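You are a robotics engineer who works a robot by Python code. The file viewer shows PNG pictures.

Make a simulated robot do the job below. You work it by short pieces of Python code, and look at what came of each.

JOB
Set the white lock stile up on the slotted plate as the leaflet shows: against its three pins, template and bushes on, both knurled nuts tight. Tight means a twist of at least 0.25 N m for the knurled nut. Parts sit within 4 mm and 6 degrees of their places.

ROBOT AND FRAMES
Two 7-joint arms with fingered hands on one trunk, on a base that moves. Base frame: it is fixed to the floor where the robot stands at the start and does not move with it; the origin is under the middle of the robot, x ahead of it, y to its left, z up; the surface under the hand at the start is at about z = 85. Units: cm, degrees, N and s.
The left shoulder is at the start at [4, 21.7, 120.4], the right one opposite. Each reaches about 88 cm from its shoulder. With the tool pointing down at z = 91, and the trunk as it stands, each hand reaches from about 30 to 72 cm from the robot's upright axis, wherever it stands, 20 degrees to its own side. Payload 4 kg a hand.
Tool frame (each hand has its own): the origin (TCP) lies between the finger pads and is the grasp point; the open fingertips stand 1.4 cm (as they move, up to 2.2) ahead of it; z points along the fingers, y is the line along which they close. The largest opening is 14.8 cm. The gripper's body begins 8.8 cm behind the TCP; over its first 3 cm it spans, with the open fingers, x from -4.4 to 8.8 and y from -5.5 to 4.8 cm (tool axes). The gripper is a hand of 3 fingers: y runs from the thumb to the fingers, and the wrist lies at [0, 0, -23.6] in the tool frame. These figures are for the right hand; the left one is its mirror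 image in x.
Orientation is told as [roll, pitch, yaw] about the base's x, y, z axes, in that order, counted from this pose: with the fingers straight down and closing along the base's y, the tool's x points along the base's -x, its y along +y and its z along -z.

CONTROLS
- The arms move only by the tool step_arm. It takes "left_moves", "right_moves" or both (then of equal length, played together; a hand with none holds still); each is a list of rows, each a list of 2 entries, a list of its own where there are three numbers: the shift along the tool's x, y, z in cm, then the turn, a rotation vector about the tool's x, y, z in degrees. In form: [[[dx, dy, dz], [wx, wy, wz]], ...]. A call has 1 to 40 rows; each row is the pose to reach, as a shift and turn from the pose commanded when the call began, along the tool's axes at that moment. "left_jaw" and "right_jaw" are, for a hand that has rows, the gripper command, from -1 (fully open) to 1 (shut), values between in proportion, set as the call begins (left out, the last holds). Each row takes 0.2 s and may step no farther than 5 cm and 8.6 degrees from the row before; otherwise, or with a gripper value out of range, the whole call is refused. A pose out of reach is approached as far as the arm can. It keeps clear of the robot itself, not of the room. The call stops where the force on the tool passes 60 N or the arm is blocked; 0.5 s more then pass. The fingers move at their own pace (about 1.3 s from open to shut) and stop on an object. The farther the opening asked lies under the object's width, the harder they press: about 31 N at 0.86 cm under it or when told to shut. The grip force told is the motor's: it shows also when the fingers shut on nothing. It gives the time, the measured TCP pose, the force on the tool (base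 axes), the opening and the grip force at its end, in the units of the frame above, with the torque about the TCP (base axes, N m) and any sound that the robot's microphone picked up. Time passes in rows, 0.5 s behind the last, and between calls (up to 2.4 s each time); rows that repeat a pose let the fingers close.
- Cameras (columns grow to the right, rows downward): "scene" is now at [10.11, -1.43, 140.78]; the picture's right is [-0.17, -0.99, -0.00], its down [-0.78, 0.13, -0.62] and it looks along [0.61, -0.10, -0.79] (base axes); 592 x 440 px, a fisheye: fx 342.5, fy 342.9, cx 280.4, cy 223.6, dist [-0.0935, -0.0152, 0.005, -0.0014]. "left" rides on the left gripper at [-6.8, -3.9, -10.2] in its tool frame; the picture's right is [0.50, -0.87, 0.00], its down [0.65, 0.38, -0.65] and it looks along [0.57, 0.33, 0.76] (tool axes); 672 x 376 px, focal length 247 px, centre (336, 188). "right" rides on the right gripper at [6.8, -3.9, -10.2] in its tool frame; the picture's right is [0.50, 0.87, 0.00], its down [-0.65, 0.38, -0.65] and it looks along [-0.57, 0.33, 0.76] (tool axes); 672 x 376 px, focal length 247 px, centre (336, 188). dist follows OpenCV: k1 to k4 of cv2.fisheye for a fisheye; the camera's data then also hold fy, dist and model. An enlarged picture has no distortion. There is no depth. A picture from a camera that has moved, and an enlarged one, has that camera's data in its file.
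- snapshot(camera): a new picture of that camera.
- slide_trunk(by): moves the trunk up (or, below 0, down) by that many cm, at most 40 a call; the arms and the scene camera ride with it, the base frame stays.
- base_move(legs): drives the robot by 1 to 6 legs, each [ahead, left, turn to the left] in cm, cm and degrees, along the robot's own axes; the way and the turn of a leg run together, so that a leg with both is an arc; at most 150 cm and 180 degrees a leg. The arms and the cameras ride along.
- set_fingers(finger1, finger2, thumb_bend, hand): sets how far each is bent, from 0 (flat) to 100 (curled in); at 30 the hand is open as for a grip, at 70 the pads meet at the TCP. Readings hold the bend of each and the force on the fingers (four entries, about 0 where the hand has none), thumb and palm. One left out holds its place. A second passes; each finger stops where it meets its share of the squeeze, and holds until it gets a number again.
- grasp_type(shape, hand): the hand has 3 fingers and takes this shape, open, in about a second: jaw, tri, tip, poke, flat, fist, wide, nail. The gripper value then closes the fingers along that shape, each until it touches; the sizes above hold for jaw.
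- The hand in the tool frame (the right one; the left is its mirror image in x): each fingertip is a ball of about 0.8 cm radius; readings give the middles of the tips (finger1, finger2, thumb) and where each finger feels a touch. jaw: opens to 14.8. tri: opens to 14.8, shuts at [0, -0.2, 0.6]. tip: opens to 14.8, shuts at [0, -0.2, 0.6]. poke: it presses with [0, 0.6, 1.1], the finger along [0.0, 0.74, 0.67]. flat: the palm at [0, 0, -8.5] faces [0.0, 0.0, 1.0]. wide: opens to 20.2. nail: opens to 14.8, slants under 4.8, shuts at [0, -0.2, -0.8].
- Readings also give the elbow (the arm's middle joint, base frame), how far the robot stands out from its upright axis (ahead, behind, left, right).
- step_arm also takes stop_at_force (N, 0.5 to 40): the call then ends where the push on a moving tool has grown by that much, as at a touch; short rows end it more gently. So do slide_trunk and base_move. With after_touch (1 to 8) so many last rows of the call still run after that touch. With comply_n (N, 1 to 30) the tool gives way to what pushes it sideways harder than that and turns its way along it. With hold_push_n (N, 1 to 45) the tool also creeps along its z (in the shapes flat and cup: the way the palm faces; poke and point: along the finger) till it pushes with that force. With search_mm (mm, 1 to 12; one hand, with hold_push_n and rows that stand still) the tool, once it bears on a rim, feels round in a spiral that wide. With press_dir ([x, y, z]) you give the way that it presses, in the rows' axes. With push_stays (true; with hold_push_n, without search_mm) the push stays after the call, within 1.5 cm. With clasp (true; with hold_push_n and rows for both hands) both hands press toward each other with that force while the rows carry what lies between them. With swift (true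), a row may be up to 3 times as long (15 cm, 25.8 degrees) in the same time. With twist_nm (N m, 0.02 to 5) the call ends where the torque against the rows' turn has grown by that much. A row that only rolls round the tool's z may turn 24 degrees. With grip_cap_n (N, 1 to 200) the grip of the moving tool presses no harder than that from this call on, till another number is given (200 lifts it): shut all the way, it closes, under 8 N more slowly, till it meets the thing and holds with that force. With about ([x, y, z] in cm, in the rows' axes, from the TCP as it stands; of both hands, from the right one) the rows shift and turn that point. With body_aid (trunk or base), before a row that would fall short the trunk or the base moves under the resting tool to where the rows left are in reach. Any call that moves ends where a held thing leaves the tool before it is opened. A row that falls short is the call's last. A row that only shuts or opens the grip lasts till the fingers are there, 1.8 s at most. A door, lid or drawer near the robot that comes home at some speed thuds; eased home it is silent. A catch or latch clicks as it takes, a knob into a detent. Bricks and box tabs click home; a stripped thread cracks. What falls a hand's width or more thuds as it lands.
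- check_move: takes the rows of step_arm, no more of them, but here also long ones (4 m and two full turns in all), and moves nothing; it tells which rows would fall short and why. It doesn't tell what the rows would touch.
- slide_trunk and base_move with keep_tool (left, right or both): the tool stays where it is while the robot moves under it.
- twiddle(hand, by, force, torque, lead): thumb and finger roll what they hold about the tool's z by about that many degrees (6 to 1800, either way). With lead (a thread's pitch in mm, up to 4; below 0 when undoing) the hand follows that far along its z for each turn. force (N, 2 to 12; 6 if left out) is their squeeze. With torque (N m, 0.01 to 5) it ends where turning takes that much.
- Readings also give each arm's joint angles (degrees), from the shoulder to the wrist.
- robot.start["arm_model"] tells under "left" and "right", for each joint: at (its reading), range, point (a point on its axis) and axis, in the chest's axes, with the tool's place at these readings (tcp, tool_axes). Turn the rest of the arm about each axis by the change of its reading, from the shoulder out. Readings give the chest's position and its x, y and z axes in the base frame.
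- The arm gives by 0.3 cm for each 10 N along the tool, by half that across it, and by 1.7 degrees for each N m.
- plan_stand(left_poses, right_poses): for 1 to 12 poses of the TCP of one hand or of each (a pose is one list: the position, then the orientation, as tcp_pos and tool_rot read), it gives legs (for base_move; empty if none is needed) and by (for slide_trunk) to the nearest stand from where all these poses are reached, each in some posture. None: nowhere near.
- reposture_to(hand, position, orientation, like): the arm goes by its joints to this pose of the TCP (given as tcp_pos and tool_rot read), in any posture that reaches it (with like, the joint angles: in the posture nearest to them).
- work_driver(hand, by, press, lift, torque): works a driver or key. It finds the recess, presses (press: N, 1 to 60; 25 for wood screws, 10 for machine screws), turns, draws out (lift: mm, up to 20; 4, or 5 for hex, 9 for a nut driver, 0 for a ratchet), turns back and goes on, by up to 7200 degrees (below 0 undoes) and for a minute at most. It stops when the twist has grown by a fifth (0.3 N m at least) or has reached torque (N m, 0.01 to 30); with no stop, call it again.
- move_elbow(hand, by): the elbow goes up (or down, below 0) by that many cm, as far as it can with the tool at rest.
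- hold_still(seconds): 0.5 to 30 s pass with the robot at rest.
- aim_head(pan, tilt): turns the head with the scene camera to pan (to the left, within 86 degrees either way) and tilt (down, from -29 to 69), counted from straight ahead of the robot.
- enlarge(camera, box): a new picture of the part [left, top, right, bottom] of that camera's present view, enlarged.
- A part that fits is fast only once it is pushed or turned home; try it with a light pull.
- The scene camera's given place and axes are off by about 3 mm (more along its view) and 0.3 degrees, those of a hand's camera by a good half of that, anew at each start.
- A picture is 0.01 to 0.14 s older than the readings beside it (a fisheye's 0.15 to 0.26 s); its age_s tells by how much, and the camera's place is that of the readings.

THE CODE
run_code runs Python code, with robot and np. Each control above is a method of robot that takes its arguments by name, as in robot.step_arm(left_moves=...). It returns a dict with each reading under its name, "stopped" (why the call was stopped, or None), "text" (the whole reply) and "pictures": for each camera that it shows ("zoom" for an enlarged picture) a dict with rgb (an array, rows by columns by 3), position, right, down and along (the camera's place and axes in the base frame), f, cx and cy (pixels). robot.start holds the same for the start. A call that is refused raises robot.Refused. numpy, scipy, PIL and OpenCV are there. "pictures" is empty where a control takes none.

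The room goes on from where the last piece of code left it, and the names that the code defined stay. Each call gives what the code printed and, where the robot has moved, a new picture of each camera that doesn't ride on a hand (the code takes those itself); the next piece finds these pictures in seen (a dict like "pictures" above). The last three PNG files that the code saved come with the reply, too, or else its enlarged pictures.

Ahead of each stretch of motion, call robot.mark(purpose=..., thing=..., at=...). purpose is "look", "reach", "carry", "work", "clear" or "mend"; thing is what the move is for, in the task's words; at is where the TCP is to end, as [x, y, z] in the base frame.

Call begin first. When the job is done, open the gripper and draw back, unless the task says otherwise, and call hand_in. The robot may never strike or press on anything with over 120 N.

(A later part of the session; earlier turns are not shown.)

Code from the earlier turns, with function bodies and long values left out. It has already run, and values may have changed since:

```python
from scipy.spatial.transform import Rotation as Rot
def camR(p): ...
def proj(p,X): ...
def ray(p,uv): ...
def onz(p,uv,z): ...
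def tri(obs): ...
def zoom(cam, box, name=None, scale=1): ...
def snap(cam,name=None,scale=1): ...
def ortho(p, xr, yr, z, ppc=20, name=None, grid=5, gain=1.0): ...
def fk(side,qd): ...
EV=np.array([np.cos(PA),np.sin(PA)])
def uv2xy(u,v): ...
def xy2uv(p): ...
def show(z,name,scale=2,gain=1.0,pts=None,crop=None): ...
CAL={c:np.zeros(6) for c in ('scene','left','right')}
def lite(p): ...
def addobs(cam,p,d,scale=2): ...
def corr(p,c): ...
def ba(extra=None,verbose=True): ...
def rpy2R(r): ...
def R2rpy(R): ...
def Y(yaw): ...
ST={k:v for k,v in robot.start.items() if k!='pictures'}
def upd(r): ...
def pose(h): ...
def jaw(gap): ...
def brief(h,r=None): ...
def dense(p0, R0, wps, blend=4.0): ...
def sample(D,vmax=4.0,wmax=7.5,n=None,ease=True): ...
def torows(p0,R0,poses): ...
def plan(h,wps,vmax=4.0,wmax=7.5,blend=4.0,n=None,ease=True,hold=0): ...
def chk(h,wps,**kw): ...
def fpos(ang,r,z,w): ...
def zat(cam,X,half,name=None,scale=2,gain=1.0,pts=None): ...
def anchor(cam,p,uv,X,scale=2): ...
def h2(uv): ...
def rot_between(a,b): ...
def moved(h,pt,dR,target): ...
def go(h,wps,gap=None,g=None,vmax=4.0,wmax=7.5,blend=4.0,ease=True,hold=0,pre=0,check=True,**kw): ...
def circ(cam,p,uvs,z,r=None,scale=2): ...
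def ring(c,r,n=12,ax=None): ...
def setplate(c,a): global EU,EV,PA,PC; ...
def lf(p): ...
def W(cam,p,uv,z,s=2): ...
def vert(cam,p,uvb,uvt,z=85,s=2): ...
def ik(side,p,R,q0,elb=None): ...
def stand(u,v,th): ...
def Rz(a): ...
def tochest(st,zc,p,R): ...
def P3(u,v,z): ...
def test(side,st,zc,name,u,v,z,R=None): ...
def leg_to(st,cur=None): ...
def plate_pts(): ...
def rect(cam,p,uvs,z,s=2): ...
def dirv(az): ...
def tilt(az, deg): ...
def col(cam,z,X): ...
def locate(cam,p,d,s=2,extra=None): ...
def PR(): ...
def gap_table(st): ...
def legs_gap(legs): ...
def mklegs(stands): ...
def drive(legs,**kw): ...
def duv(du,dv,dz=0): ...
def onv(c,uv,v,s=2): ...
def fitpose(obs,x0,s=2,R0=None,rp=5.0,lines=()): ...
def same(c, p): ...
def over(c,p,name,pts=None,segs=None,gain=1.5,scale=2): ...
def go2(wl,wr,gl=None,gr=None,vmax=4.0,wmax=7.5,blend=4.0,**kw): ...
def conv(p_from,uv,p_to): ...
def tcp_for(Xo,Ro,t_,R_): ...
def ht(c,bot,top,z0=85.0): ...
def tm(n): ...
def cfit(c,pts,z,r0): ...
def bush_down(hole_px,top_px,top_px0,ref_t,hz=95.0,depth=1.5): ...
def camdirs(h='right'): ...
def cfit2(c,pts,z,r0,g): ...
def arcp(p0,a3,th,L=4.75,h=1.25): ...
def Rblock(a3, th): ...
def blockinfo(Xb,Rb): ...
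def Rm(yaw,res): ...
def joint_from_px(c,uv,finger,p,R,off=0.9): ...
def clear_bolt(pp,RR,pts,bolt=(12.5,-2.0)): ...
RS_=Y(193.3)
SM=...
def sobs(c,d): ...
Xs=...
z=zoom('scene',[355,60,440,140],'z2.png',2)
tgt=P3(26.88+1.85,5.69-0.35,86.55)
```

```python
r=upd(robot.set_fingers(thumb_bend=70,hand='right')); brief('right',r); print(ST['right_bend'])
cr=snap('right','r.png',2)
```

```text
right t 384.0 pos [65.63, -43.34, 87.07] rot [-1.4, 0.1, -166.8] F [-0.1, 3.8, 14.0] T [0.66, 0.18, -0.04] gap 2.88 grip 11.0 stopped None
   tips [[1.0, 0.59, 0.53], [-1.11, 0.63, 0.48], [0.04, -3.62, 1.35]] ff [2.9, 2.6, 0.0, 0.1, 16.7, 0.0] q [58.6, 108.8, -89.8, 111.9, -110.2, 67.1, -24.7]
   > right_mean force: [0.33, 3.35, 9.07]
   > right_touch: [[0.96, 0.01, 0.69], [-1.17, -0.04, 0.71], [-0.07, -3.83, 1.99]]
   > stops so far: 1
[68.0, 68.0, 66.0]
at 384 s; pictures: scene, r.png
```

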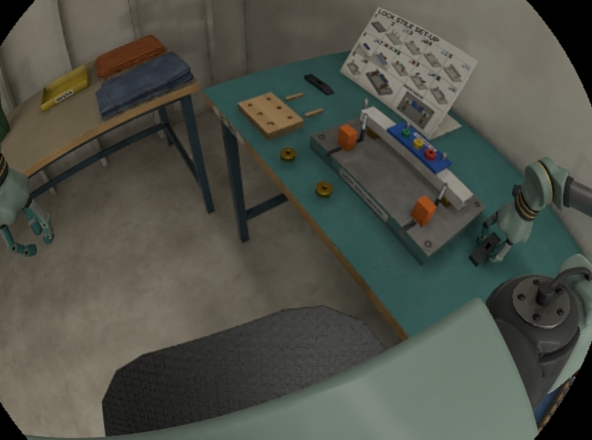

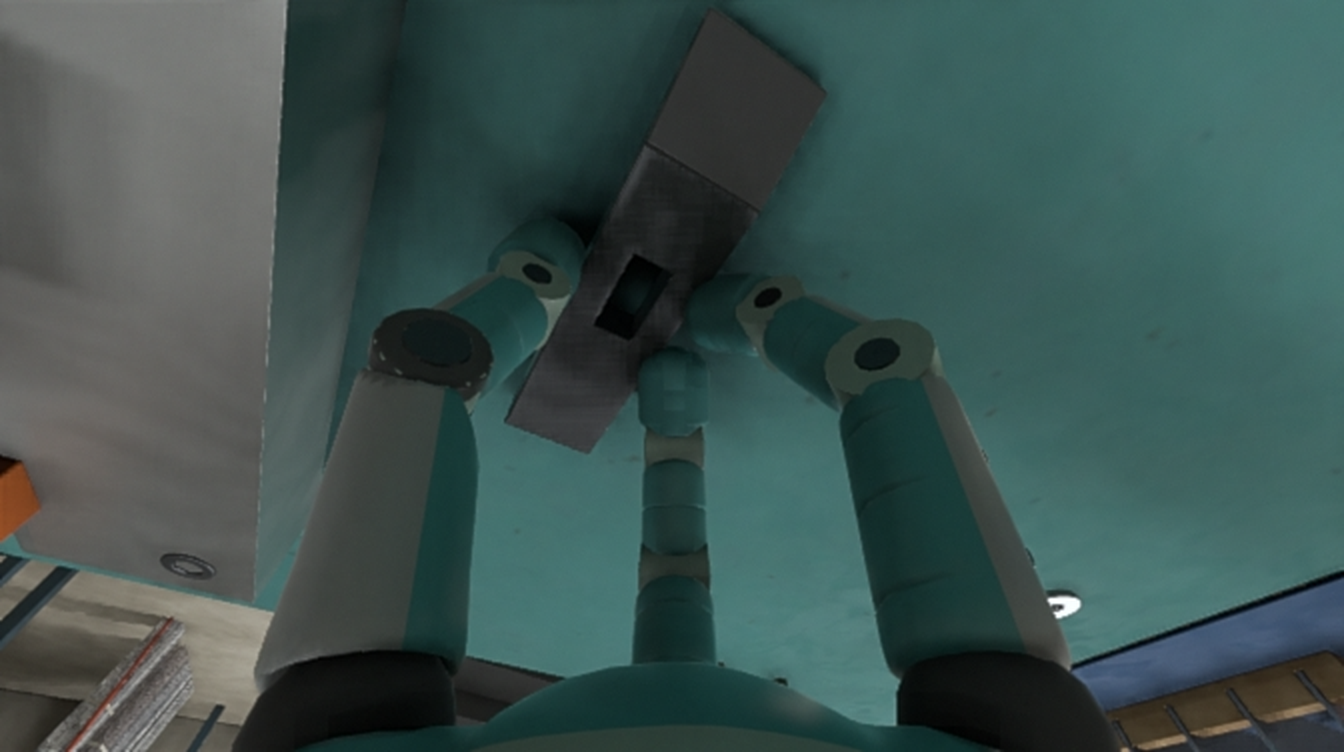

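```python
Rroll=Rot.from_rotvec(np.radians(3.0)*np.array([*EV[:2],0])).as_matrix()@RS_
print('tool y in plate',(PR().T@Rroll[:,1]).round(3))
tgt=P3(26.85+0.92,5.69-0.33,86.76)
robot.mark(purpose='mend',thing='strap',at=[round(float(x),1) for x in tgt])
r=go('right',[(tgt,Rroll)],gap=5.6,vmax=0.4,wmax=2,pre=2)
cr=snap('right','r.png',2); print(xy2uv(ST['right_tcp_pos']))
```

```text
tool y in plate [ 0.999 -0.    -0.052]
right t 387.2 pos [65.95, -43.46, 86.54] rot [-0.9, -0.1, -166.5] F [0.5, -3.7, 9.7] T [-0.21, -0.12, -0.05] gap 5.7 grip 0.0 stopped None
   tips [[3.12, 2.05, 0.55], [-3.18, 1.87, 0.63], [0.04, -3.41, 0.48]] ff [6.4, 3.4, 0.0, 0.0, 0.1, 0.1] q [58.3, 108.0, -90.3, 111.0, -110.1, 66.9, -25.0]
   > right_touch: [[3.1, 1.83, 1.49], [-3.14, 1.98, 1.52], -]
   > right joints allow a turn about the tool's z of: [200.0, -150.0]
   > stops so far: 1
[28.496  5.466]
at 387 s; pictures: scene, r.png
```

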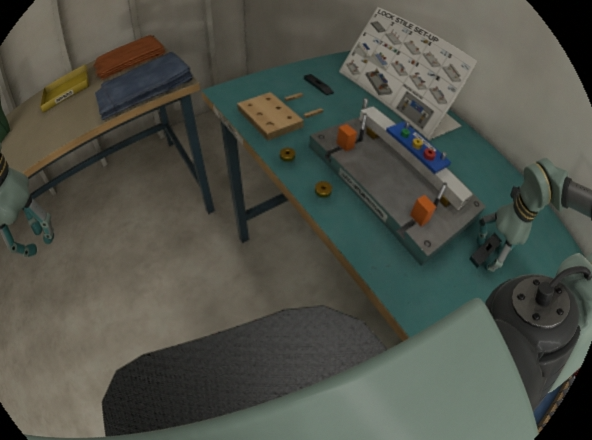

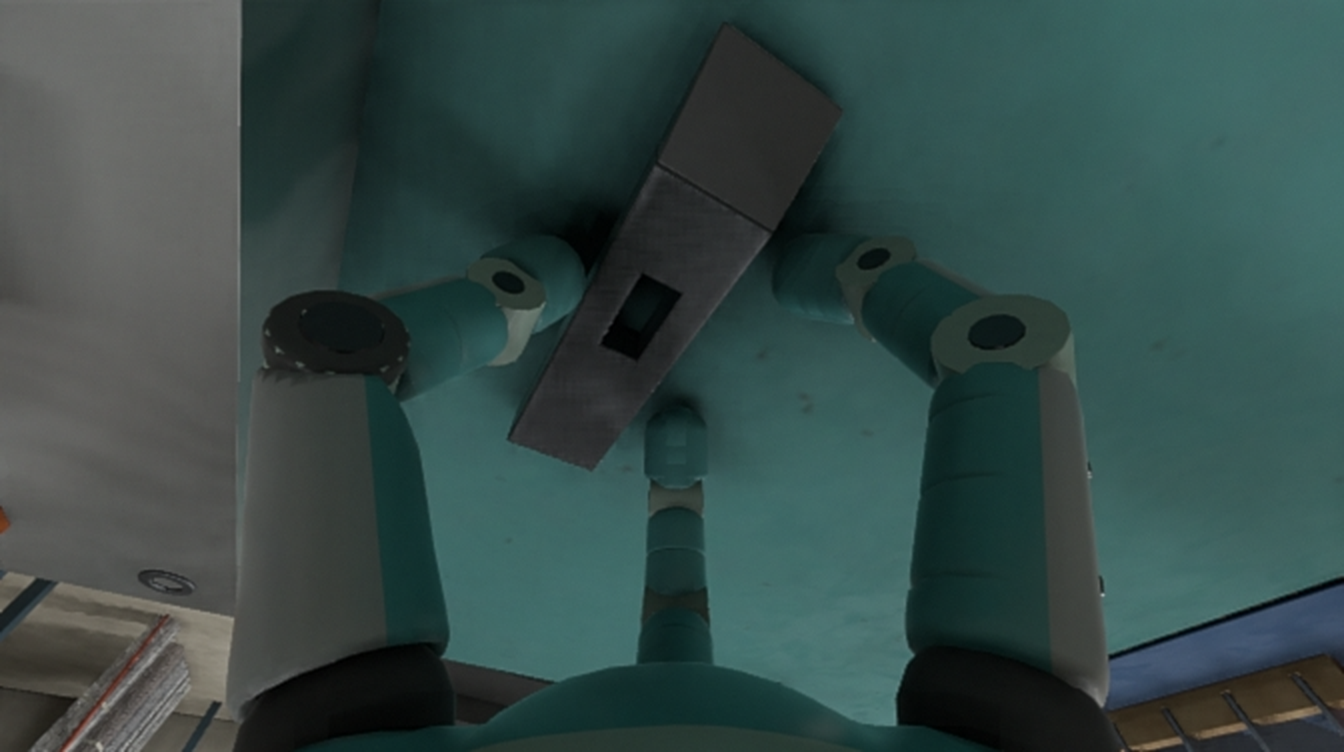

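```python
c=corr(cr,CAL['right'])
Xs,Rs=fitpose(sobs(c,dict(NL=(728,22),NR=(843,108),TL=(658,162),TR=(773,232),HL=(508,438),HR=(592,471),s2=(645,273),s3=(682,293),s4=(640,360),s1=(601,343))),Xs)
p,R=pose('right'); print('in tool',(R.T@(Xs-p)).round(2))
```

```text
fit uv [27.481  5.652] z 86.19 rot(u,v,z) [-0.18  0.28 -0.22] res [0.04 0.08 0.03 0.04 0.04 0.06 0.04 0.04 0.07 0.02]
in tool [ 0.19 -1.01  0.36]
at 387 s; pictures: none, as the robot has not moved
```

```python
def rel(h,dw,drot=(0,0,0),n=1,pre=0,hold=0,**kw):
    # shift (plate axes) and turn (plate axes, deg) from the commanded pose
    p,R=pose(h); d=R.T@(PR()@np.array(dw,float)); w=R.T@(PR()@np.array(drot,float))
    rows=[[[0,0,0],[0,0,0]]]*pre+[[(d*(i+1)/n).round(4).tolist(),(w*(i+1)/n).round(4).tolist()] for i in range(n)]
    rows+=[rows[-1]]*hold
    if 'gap' in kw: kw[h+'_jaw']=jaw(kw.pop('gap'))
    if 'g' in kw: kw[h+'_jaw']=kw.pop('g')
    r=upd(robot.step_arm(**{h+'_moves':rows},**kw)); brief(h,r); print('   uv',xy2uv(ST[h+'_tcp_pos'])); return r
robot.mark(purpose='reach',thing='strap',at=[round(float(x),1) for x in P3(28.4,5.4,86.75)])
r=rel('right',(0.25,-0.05,0.42),(0,1.0,0),n=2)
if ST['right_ft_force'][2]<1.5:
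    r=rel('right',(0,0,0),hold=5,g=1,grip_cap_n=12)
cr=snap('right','r.png',2)
```

```text
right t 388.2 pos [65.82, -43.6, 86.55] rot [-2.2, 0.0, -166.7] F [-0.5, -0.4, 2.0] T [-0.06, 0.01, 0.0] gap 5.33 grip 0.0 stopped None
   tips [[3.14, 1.49, 0.57], [-3.09, 1.58, 0.62], [-0.02, -3.62, 0.65]] ff [1.0, 1.2, 0.0, 0.0, 0.0, 0.0] q [58.7, 109.1, -91.0, 111.7, -109.4, 65.0, -24.8]
   > right_touch: [[2.94, 2.01, 1.43], [-2.75, 2.07, 1.52], -]
   > right joints allow a turn about the tool's z of: [200.0, -150.0]
   > stops so far: 1
   uv [28.602  5.307]
at 388 s; pictures: scene, r.png
```

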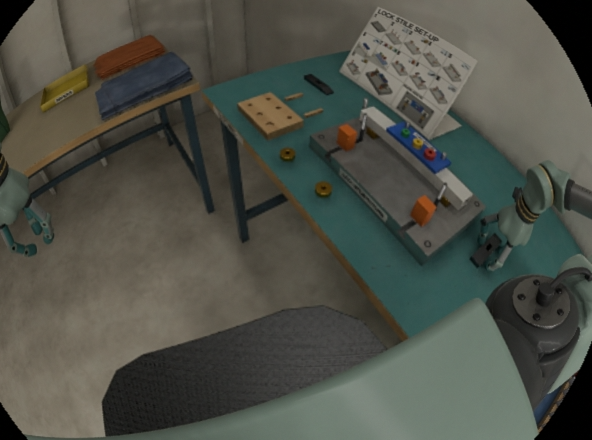

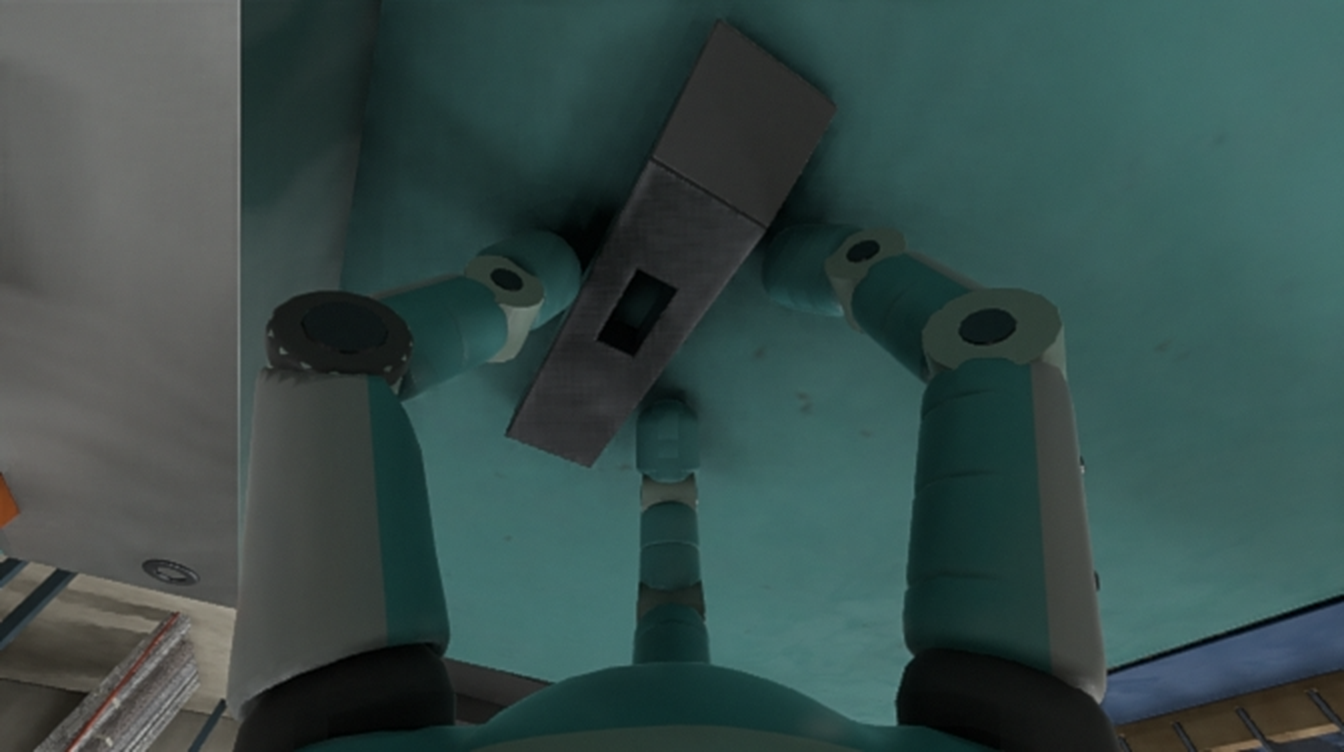

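```python
r=rel('right',(-0.1,0,0.15),hold=5,g=1,grip_cap_n=12)
cr=snap('right','r.png',2)
```

```text
right t 390.0 pos [65.88, -43.28, 86.74] rot [-2.4, 0.0, -166.4] F [0.1, -0.7, -0.1] T [0.01, 0.0, -0.01] gap 3.61 grip 11.9 stopped None
   tips [[0.67, 0.93, 0.26], [-0.95, 0.87, 0.27], [-0.02, -3.17, 0.51]] ff [5.8, 4.5, 0.1, 0.0, 9.8, 0.0] q [58.7, 109.0, -90.7, 111.8, -109.4, 65.1, -25.0]
   > right_mean force: [0.23, -0.82, 0.04]
   > right_touch: [[0.67, 0.31, 0.35], [-1.01, 0.29, 0.28], [0.03, -2.64, 0.51]]
   > right joints allow a turn about the tool's z of: [200.0, -150.0]
   > stops so far: 1
   uv [28.305  5.439]
at 390 s; pictures: scene, r.png
```

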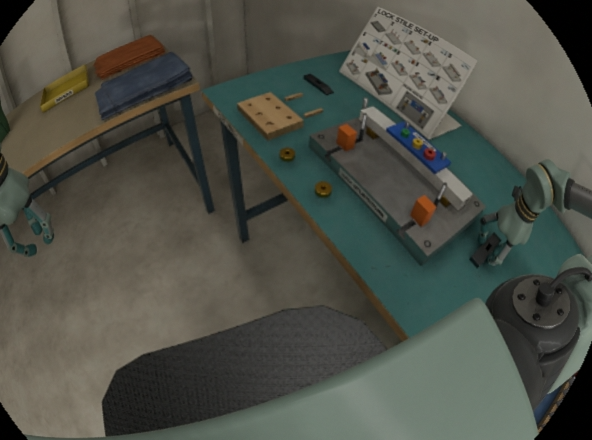

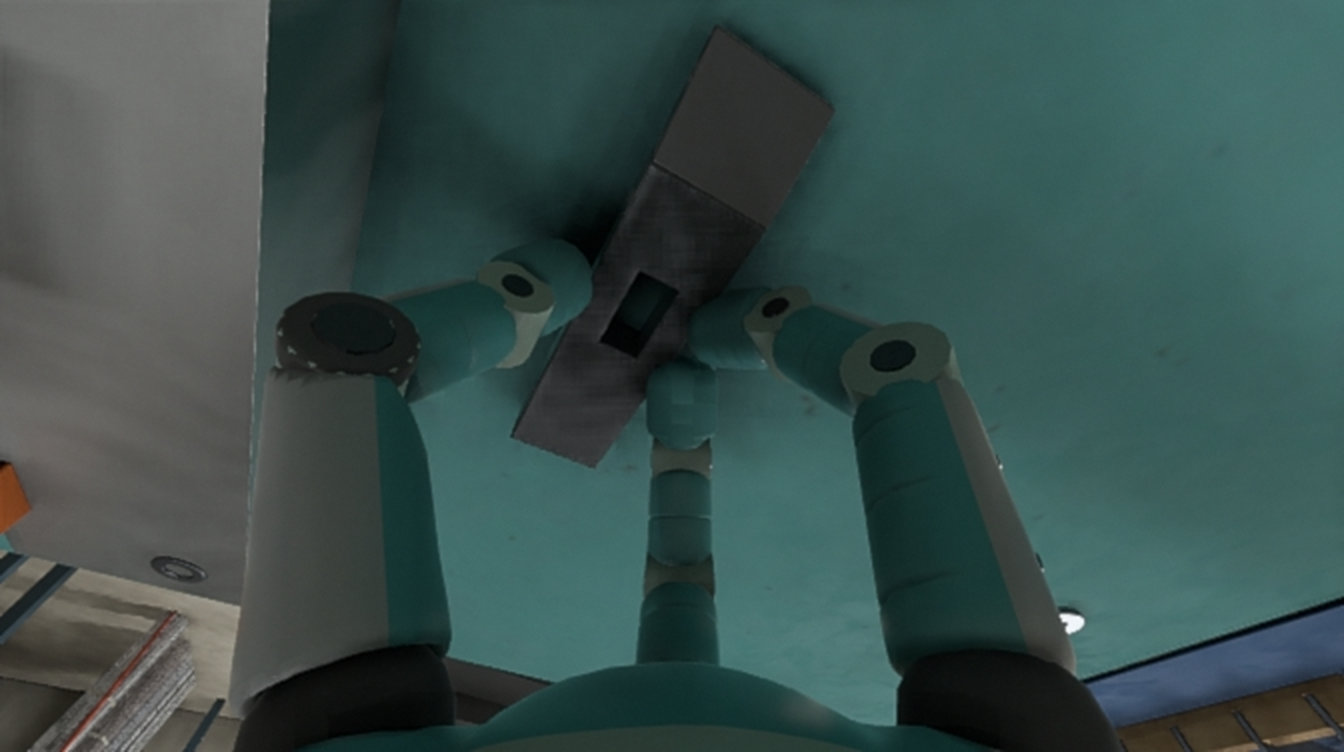

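```python
def tipsw(h='right'):
    p,R=pose(h); T=np.array(ST[h+'_fingertips'])@R.T+p
    return np.array([[*xy2uv(t),t[2]] for t in T]).round(2)
r=rel('right',(0,0,-0.5),n=3,hold=1,g=1,grip_cap_n=8); print(tipsw())
cr=snap('right','r.png',2)
```

```text
right t 390.9 pos [65.75, -43.42, 86.75] rot [-2.8, 0.0, -166.5] F [0.8, -2.1, 9.0] T [0.12, -0.01, 0.0] gap 3.44 grip 7.6 stopped None
   tips [[0.76, 0.83, 0.28], [-1.14, 0.81, 0.34], [0.03, -3.32, 0.6]] ff [7.7, 5.3, 0.0, 0.0, 10.4, 0.1] q [58.7, 109.0, -91.0, 111.7, -109.3, 64.4, -24.8]
   > right_touch: [[0.68, 0.34, 0.35], [-1.06, 0.34, 0.28], [0.02, -2.62, 0.59]]
   > right joints allow a turn about the tool's z of: [200.0, -150.0]
   > stops so far: 1
   uv [28.411  5.281]
[[29.22  6.04 86.43]
 [29.21  4.14 86.37]
 [25.07  5.3  86.31]]
at 391 s; pictures: scene, r.png
```

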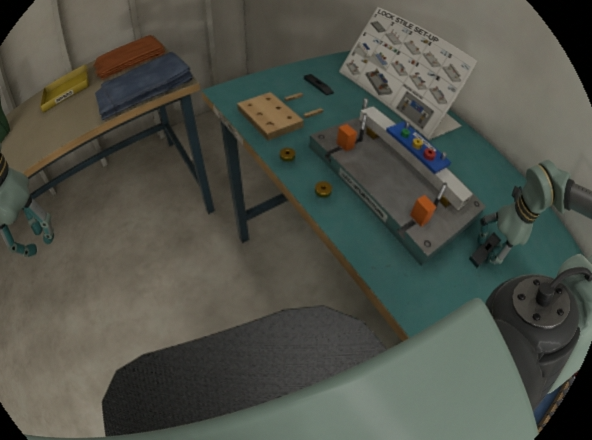

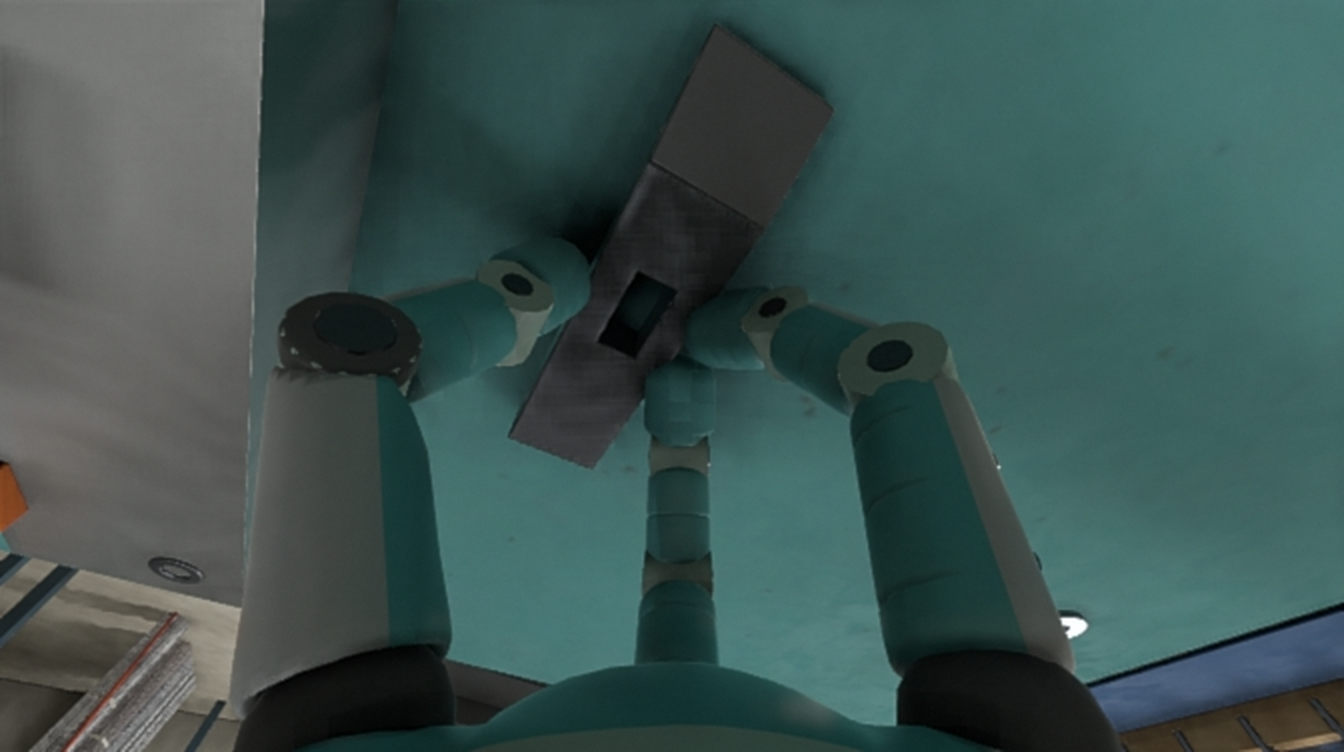

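```python
r=rel('right',(0,0,-0.05),n=1,hold=3,g=1,grip_cap_n=2); print(tipsw())
cr=snap('right','r.png',2)
```

```text
right t 392.2 pos [65.83, -43.45, 86.36] rot [-2.5, -0.1, -166.3] F [0.6, -1.0, 5.2] T [-0.03, 0.0, -0.01] gap 3.6 grip 2.4 stopped None
   tips [[1.13, 0.9, 0.54], [-1.57, 0.96, 0.37], [0.03, -3.32, 0.6]] ff [3.8, 2.8, 0.1, 0.0, 3.0, 0.0] q [58.6, 108.8, -91.3, 111.5, -109.2, 64.2, -24.7]
   > right_mean force: [-0.27, -0.69, 5.05]
   > right_touch: [[0.99, 0.58, 0.76], [-1.36, 0.65, 0.77], [-0.06, -2.74, 0.61]]
   > right joints allow a turn about the tool's z of: [200.0, -150.0]
   > stops so far: 1
   uv [28.459  5.352]
[[29.33  6.49 85.78]
 [29.41  3.79 85.95]
 [25.12  5.36 85.91]]
at 392 s; pictures: scene, r.png
```

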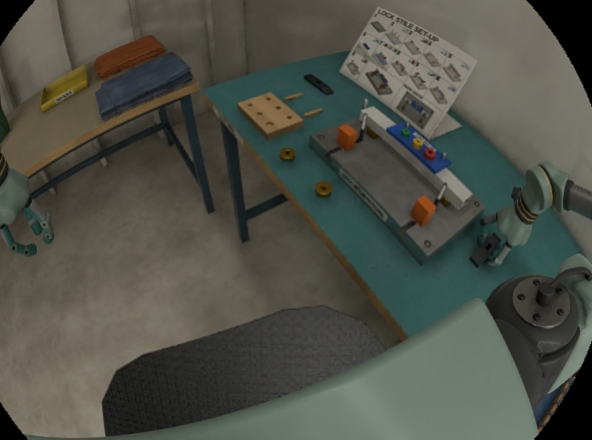

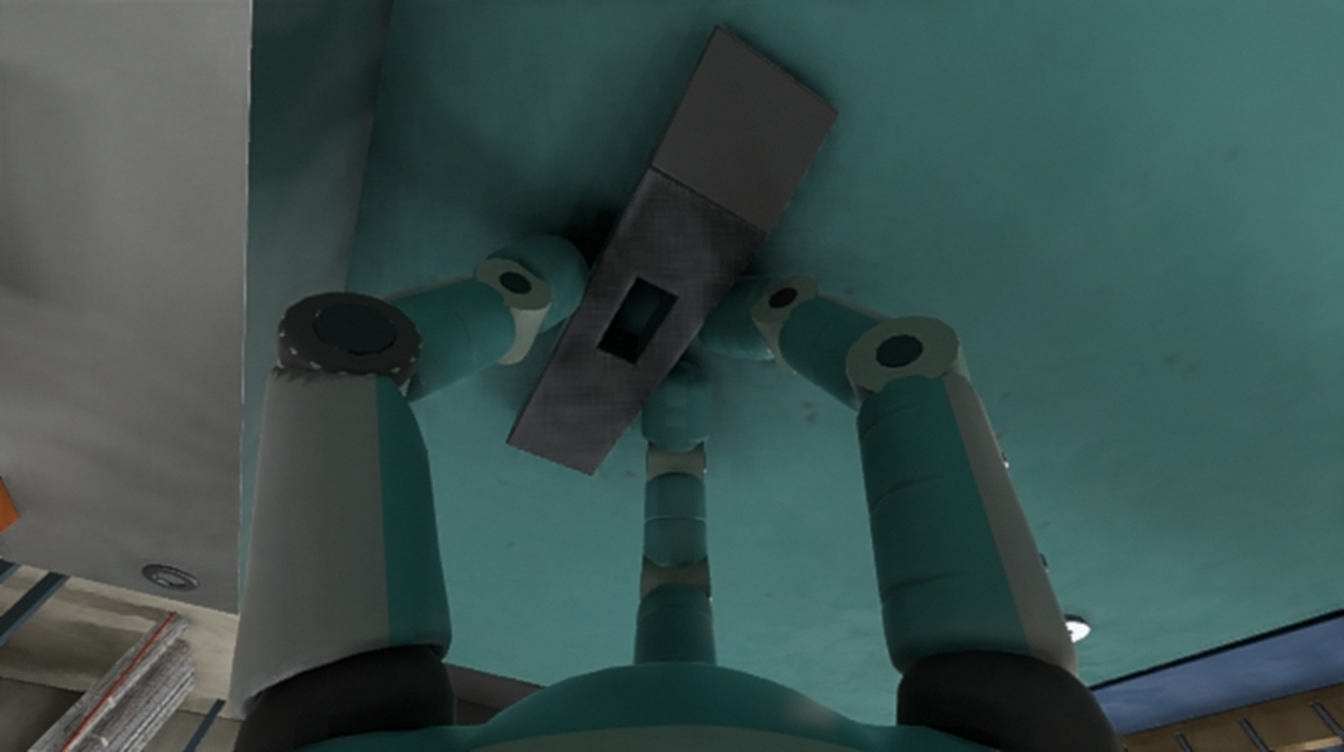

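```python
r=rel('right',(0,0,0.0),n=1,hold=2,g=1,grip_cap_n=16); print(tipsw())
T=tipsw()
if T[:,2].max()<86.33:
    robot.mark(purpose='carry',thing='strap',at=[round(float(x),1) for x in P3(13.7,-2.3,95.5)])
    r=rel('right',(0,0,2.6),n=4,hold=1); print(tipsw())
cr=snap('right','r.png',2)
```

```text
right t 393.3 pos [65.87, -43.38, 86.32] rot [-2.6, 0.1, -166.4] F [-0.1, -0.4, 2.0] T [0.08, 0.0, 0.05] gap 3.35 grip 16.0 stopped None
   tips [[0.63, 0.83, 0.31], [-0.82, 0.79, 0.23], [0.05, -3.19, 0.55]] ff [10.7, 8.5, 0.0, 0.0, 17.5, 0.0] q [58.6, 108.8, -91.5, 111.5, -109.2, 63.9, -24.7]
   > right_mean force: [0.39, -0.94, 3.32]
   > right_touch: [[0.67, 0.33, 0.48], [-0.91, 0.3, 0.44], [-0.01, -2.74, 0.51]]
   > right joints allow a turn about the tool's z of: [200.0, -150.0]
   > stops so far: 1
   uv [28.4    5.407]
[[29.21  6.04 85.97]
 [29.18  4.59 86.05]
 [25.19  5.44 85.92]]
right t 394.5 pos [65.85, -43.25, 88.66] rot [-2.3, -0.1, -166.3] F [-0.5, 0.3, -3.5] T [-0.06, -0.03, 0.0] gap 3.52 grip 16.0 stopped None
   tips [[0.46, 0.82, 0.14], [-0.68, 0.79, 0.1], [-0.03, -3.33, 0.59]] ff [11.1, 9.1, 0.0, 0.1, 14.8, 0.0] q [58.0, 110.6, -86.9, 112.9, -108.7, 68.6, -26.8]
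   > right_touch: [[0.46, 0.44, 0.41], [-0.53, 0.32, 0.44], [0.02, -2.91, 0.53]]
   > right joints allow a turn about the tool's z of: [240.0, -150.0]
   > stops so far: 1
   uv [28.269  5.417]
[[29.08  5.88 88.49]
 [29.06  4.74 88.53]
 [24.92  5.36 88.2 ]]
at 394 s; pictures: scene, r.png
```

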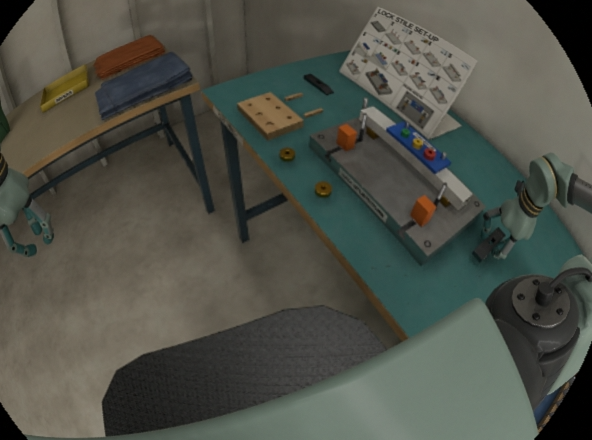

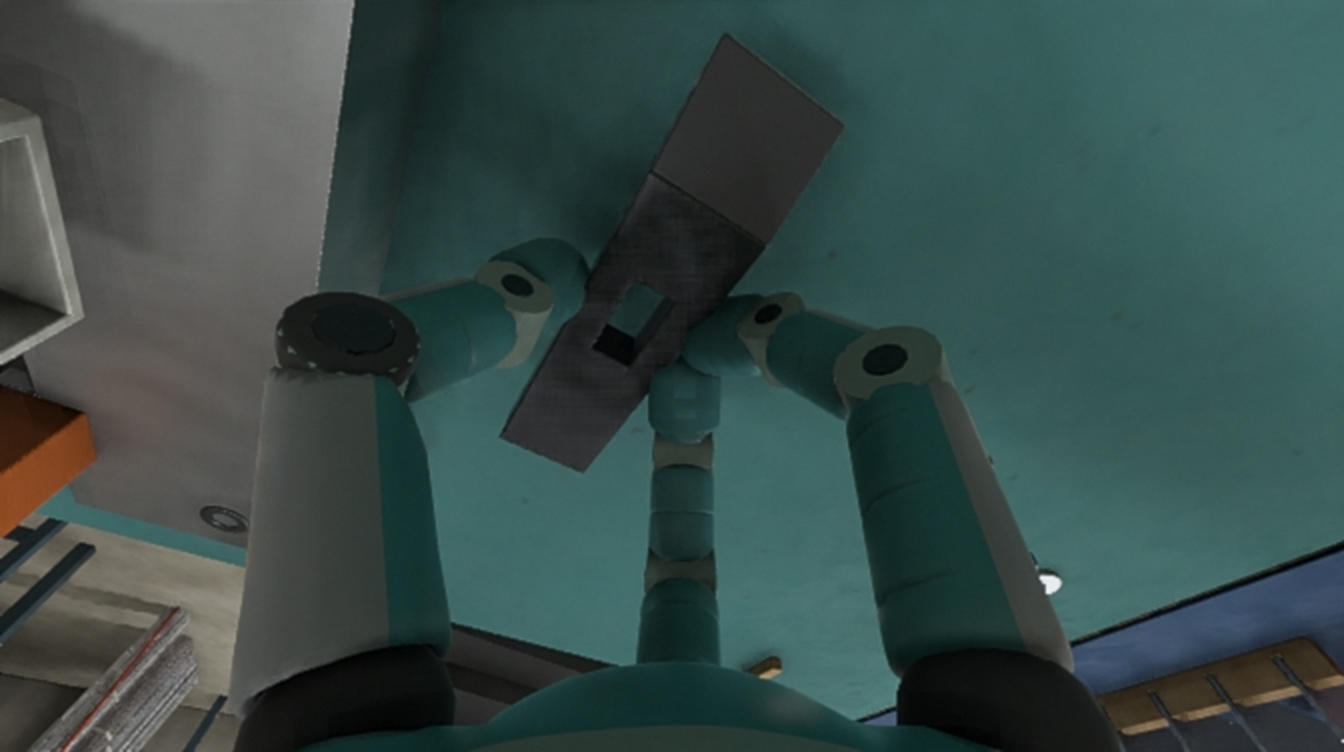

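```python
c=corr(cr,CAL['right'])
Xo,Ro=fitpose(sobs(c,dict(NL=(727,32),NR=(845,126),TL=(651,172),TR=(765,244),HL=(500,436),HR=(584,472),s2=(637,279),s3=(675,299),s4=(630,366),s1=(592,347))),P3(27,5.7,88.9))
p,R=pose('right'); t_=R.T@(Xo-p); R_=R.T@Ro; print(t_.round(2))
pt,Rt=tcp_for(P3(12.5,-2.0,99.2),PR(),t_,R_); print(xy2uv(pt),pt.round(2),np.degrees(Rot.from_matrix(Rt@RS_.T).as_rotvec()@PR()).round(1))
cs=snap('scene','s.png',2)
z=zat('scene',P3(12.5,-2,94),30,'z1.png',2,1.6)
```

```text
fit uv [27.021  5.442] z 88.68 rot(u,v,z) [ 1.58 -1.22 -1.13] res [0.05 0.02 0.06 0.07 0.01 0.02 0.03 0.06 0.04 0.01]
[ 0.03 -1.25  0.03]
[13.747 -2.001] [ 55.29 -30.83  99.16] [-1.7  3.5  1.5]
at 394 s; pictures: s.png, z1.png
```

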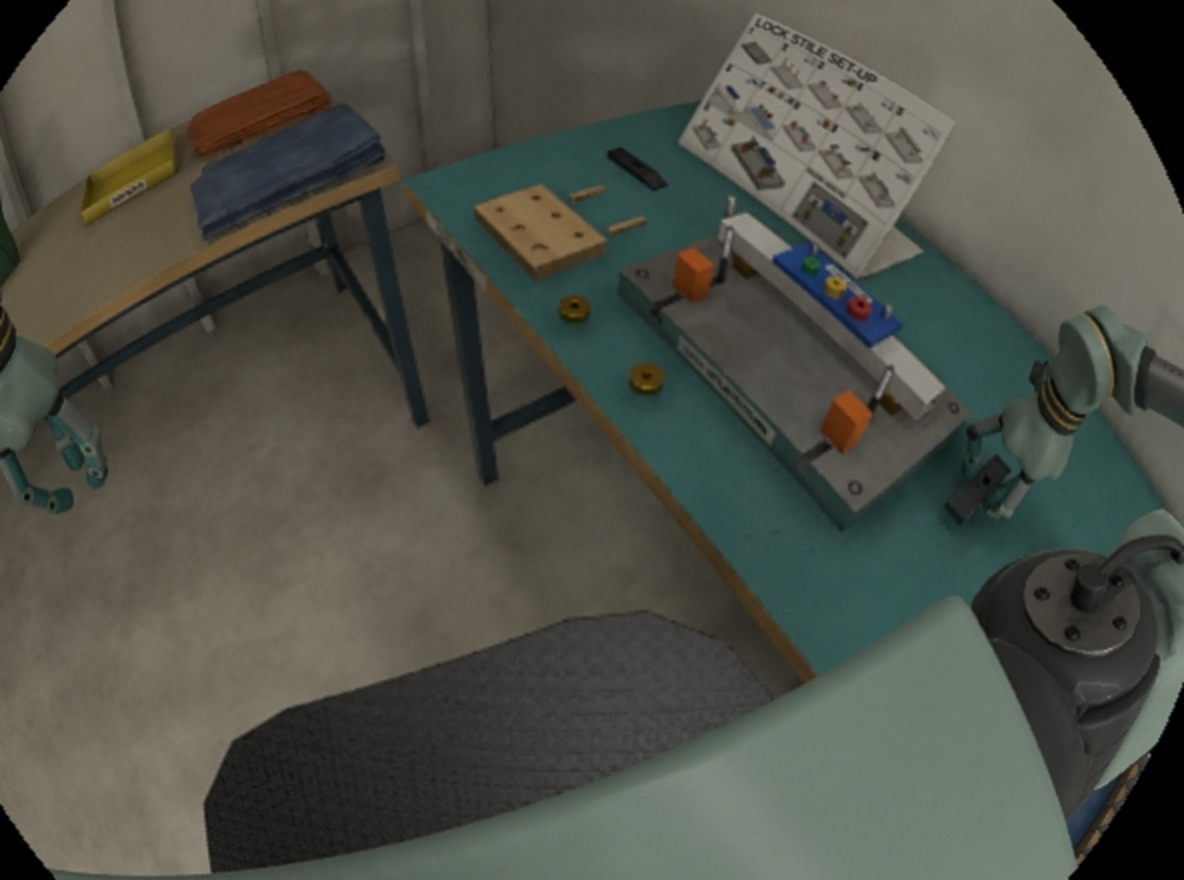

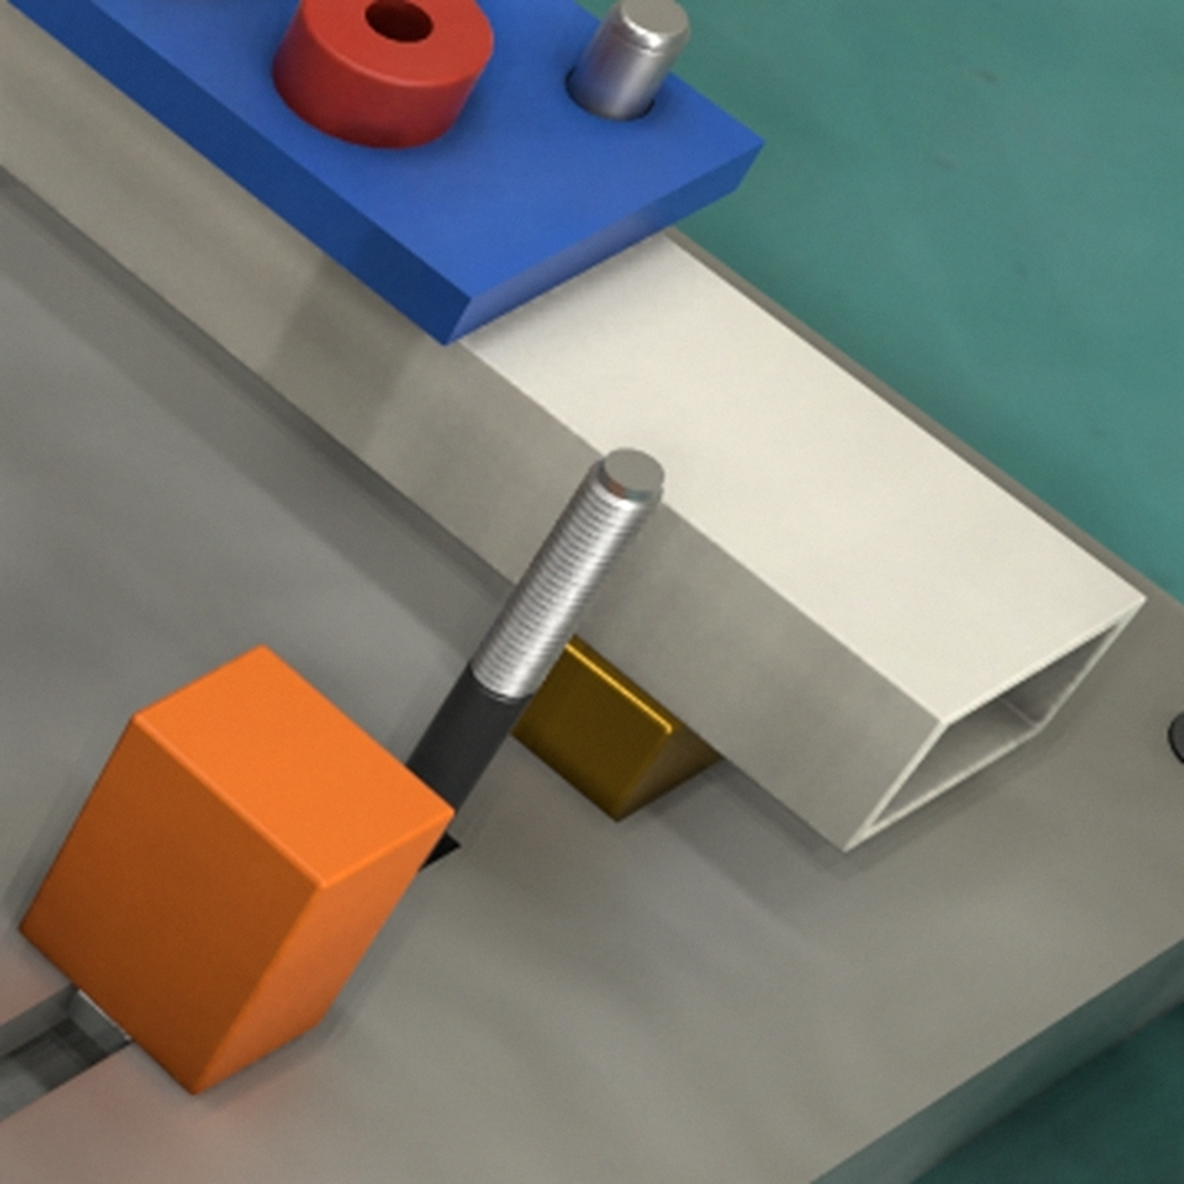

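```python
pt,Rt=tcp_for(P3(12.5,-2.0,98.9),PR(),t_,R_)
r=go('right',[(P3(27.5,4.5,96),Rt),(P3(21,1,100.2),Rt),(pt+np.array([0,0,0.9]),Rt),(pt,Rt)],vmax=2.6,blend=3.0)
print(tipsw())
cr=snap('right','r.png',2)
z=zat('scene',P3(12.5,-2,96),30,'z1.png',2,1.6)
zr=zat('right',P3(12.5,-2,97.5),45,'z2.png',2,1.8)
```

```text
right t 397.4 pos [55.43, -30.84, 99.01] rot [-3.7, -1.7, -165.3] F [-1.0, -0.7, -3.4] T [-0.03, -0.01, 0.02] gap 3.42 grip 16.0 stopped None
   tips [[0.53, 0.67, 0.19], [-0.62, 0.69, 0.25], [-0.03, -3.33, 0.59]] ff [13.1, 10.1, 0.0, 0.1, 17.5, 0.0] q [53.5, 92.5, -51.4, 115.5, -120.3, 105.5, -21.2]
   > right_touch: [[0.39, 0.3, 0.53], [-0.59, 0.14, 0.37], [0.0, -2.8, 0.5]]
   > right joints allow a turn about the tool's z of: [190.0, -150.0]
   > stops so far: 1
[[14.44 -1.33 98.76]
 [14.48 -2.48 98.73]
 [10.43 -1.99 98.64]]
at 397 s; pictures: scene, r.png, z1.png, z2.png
```

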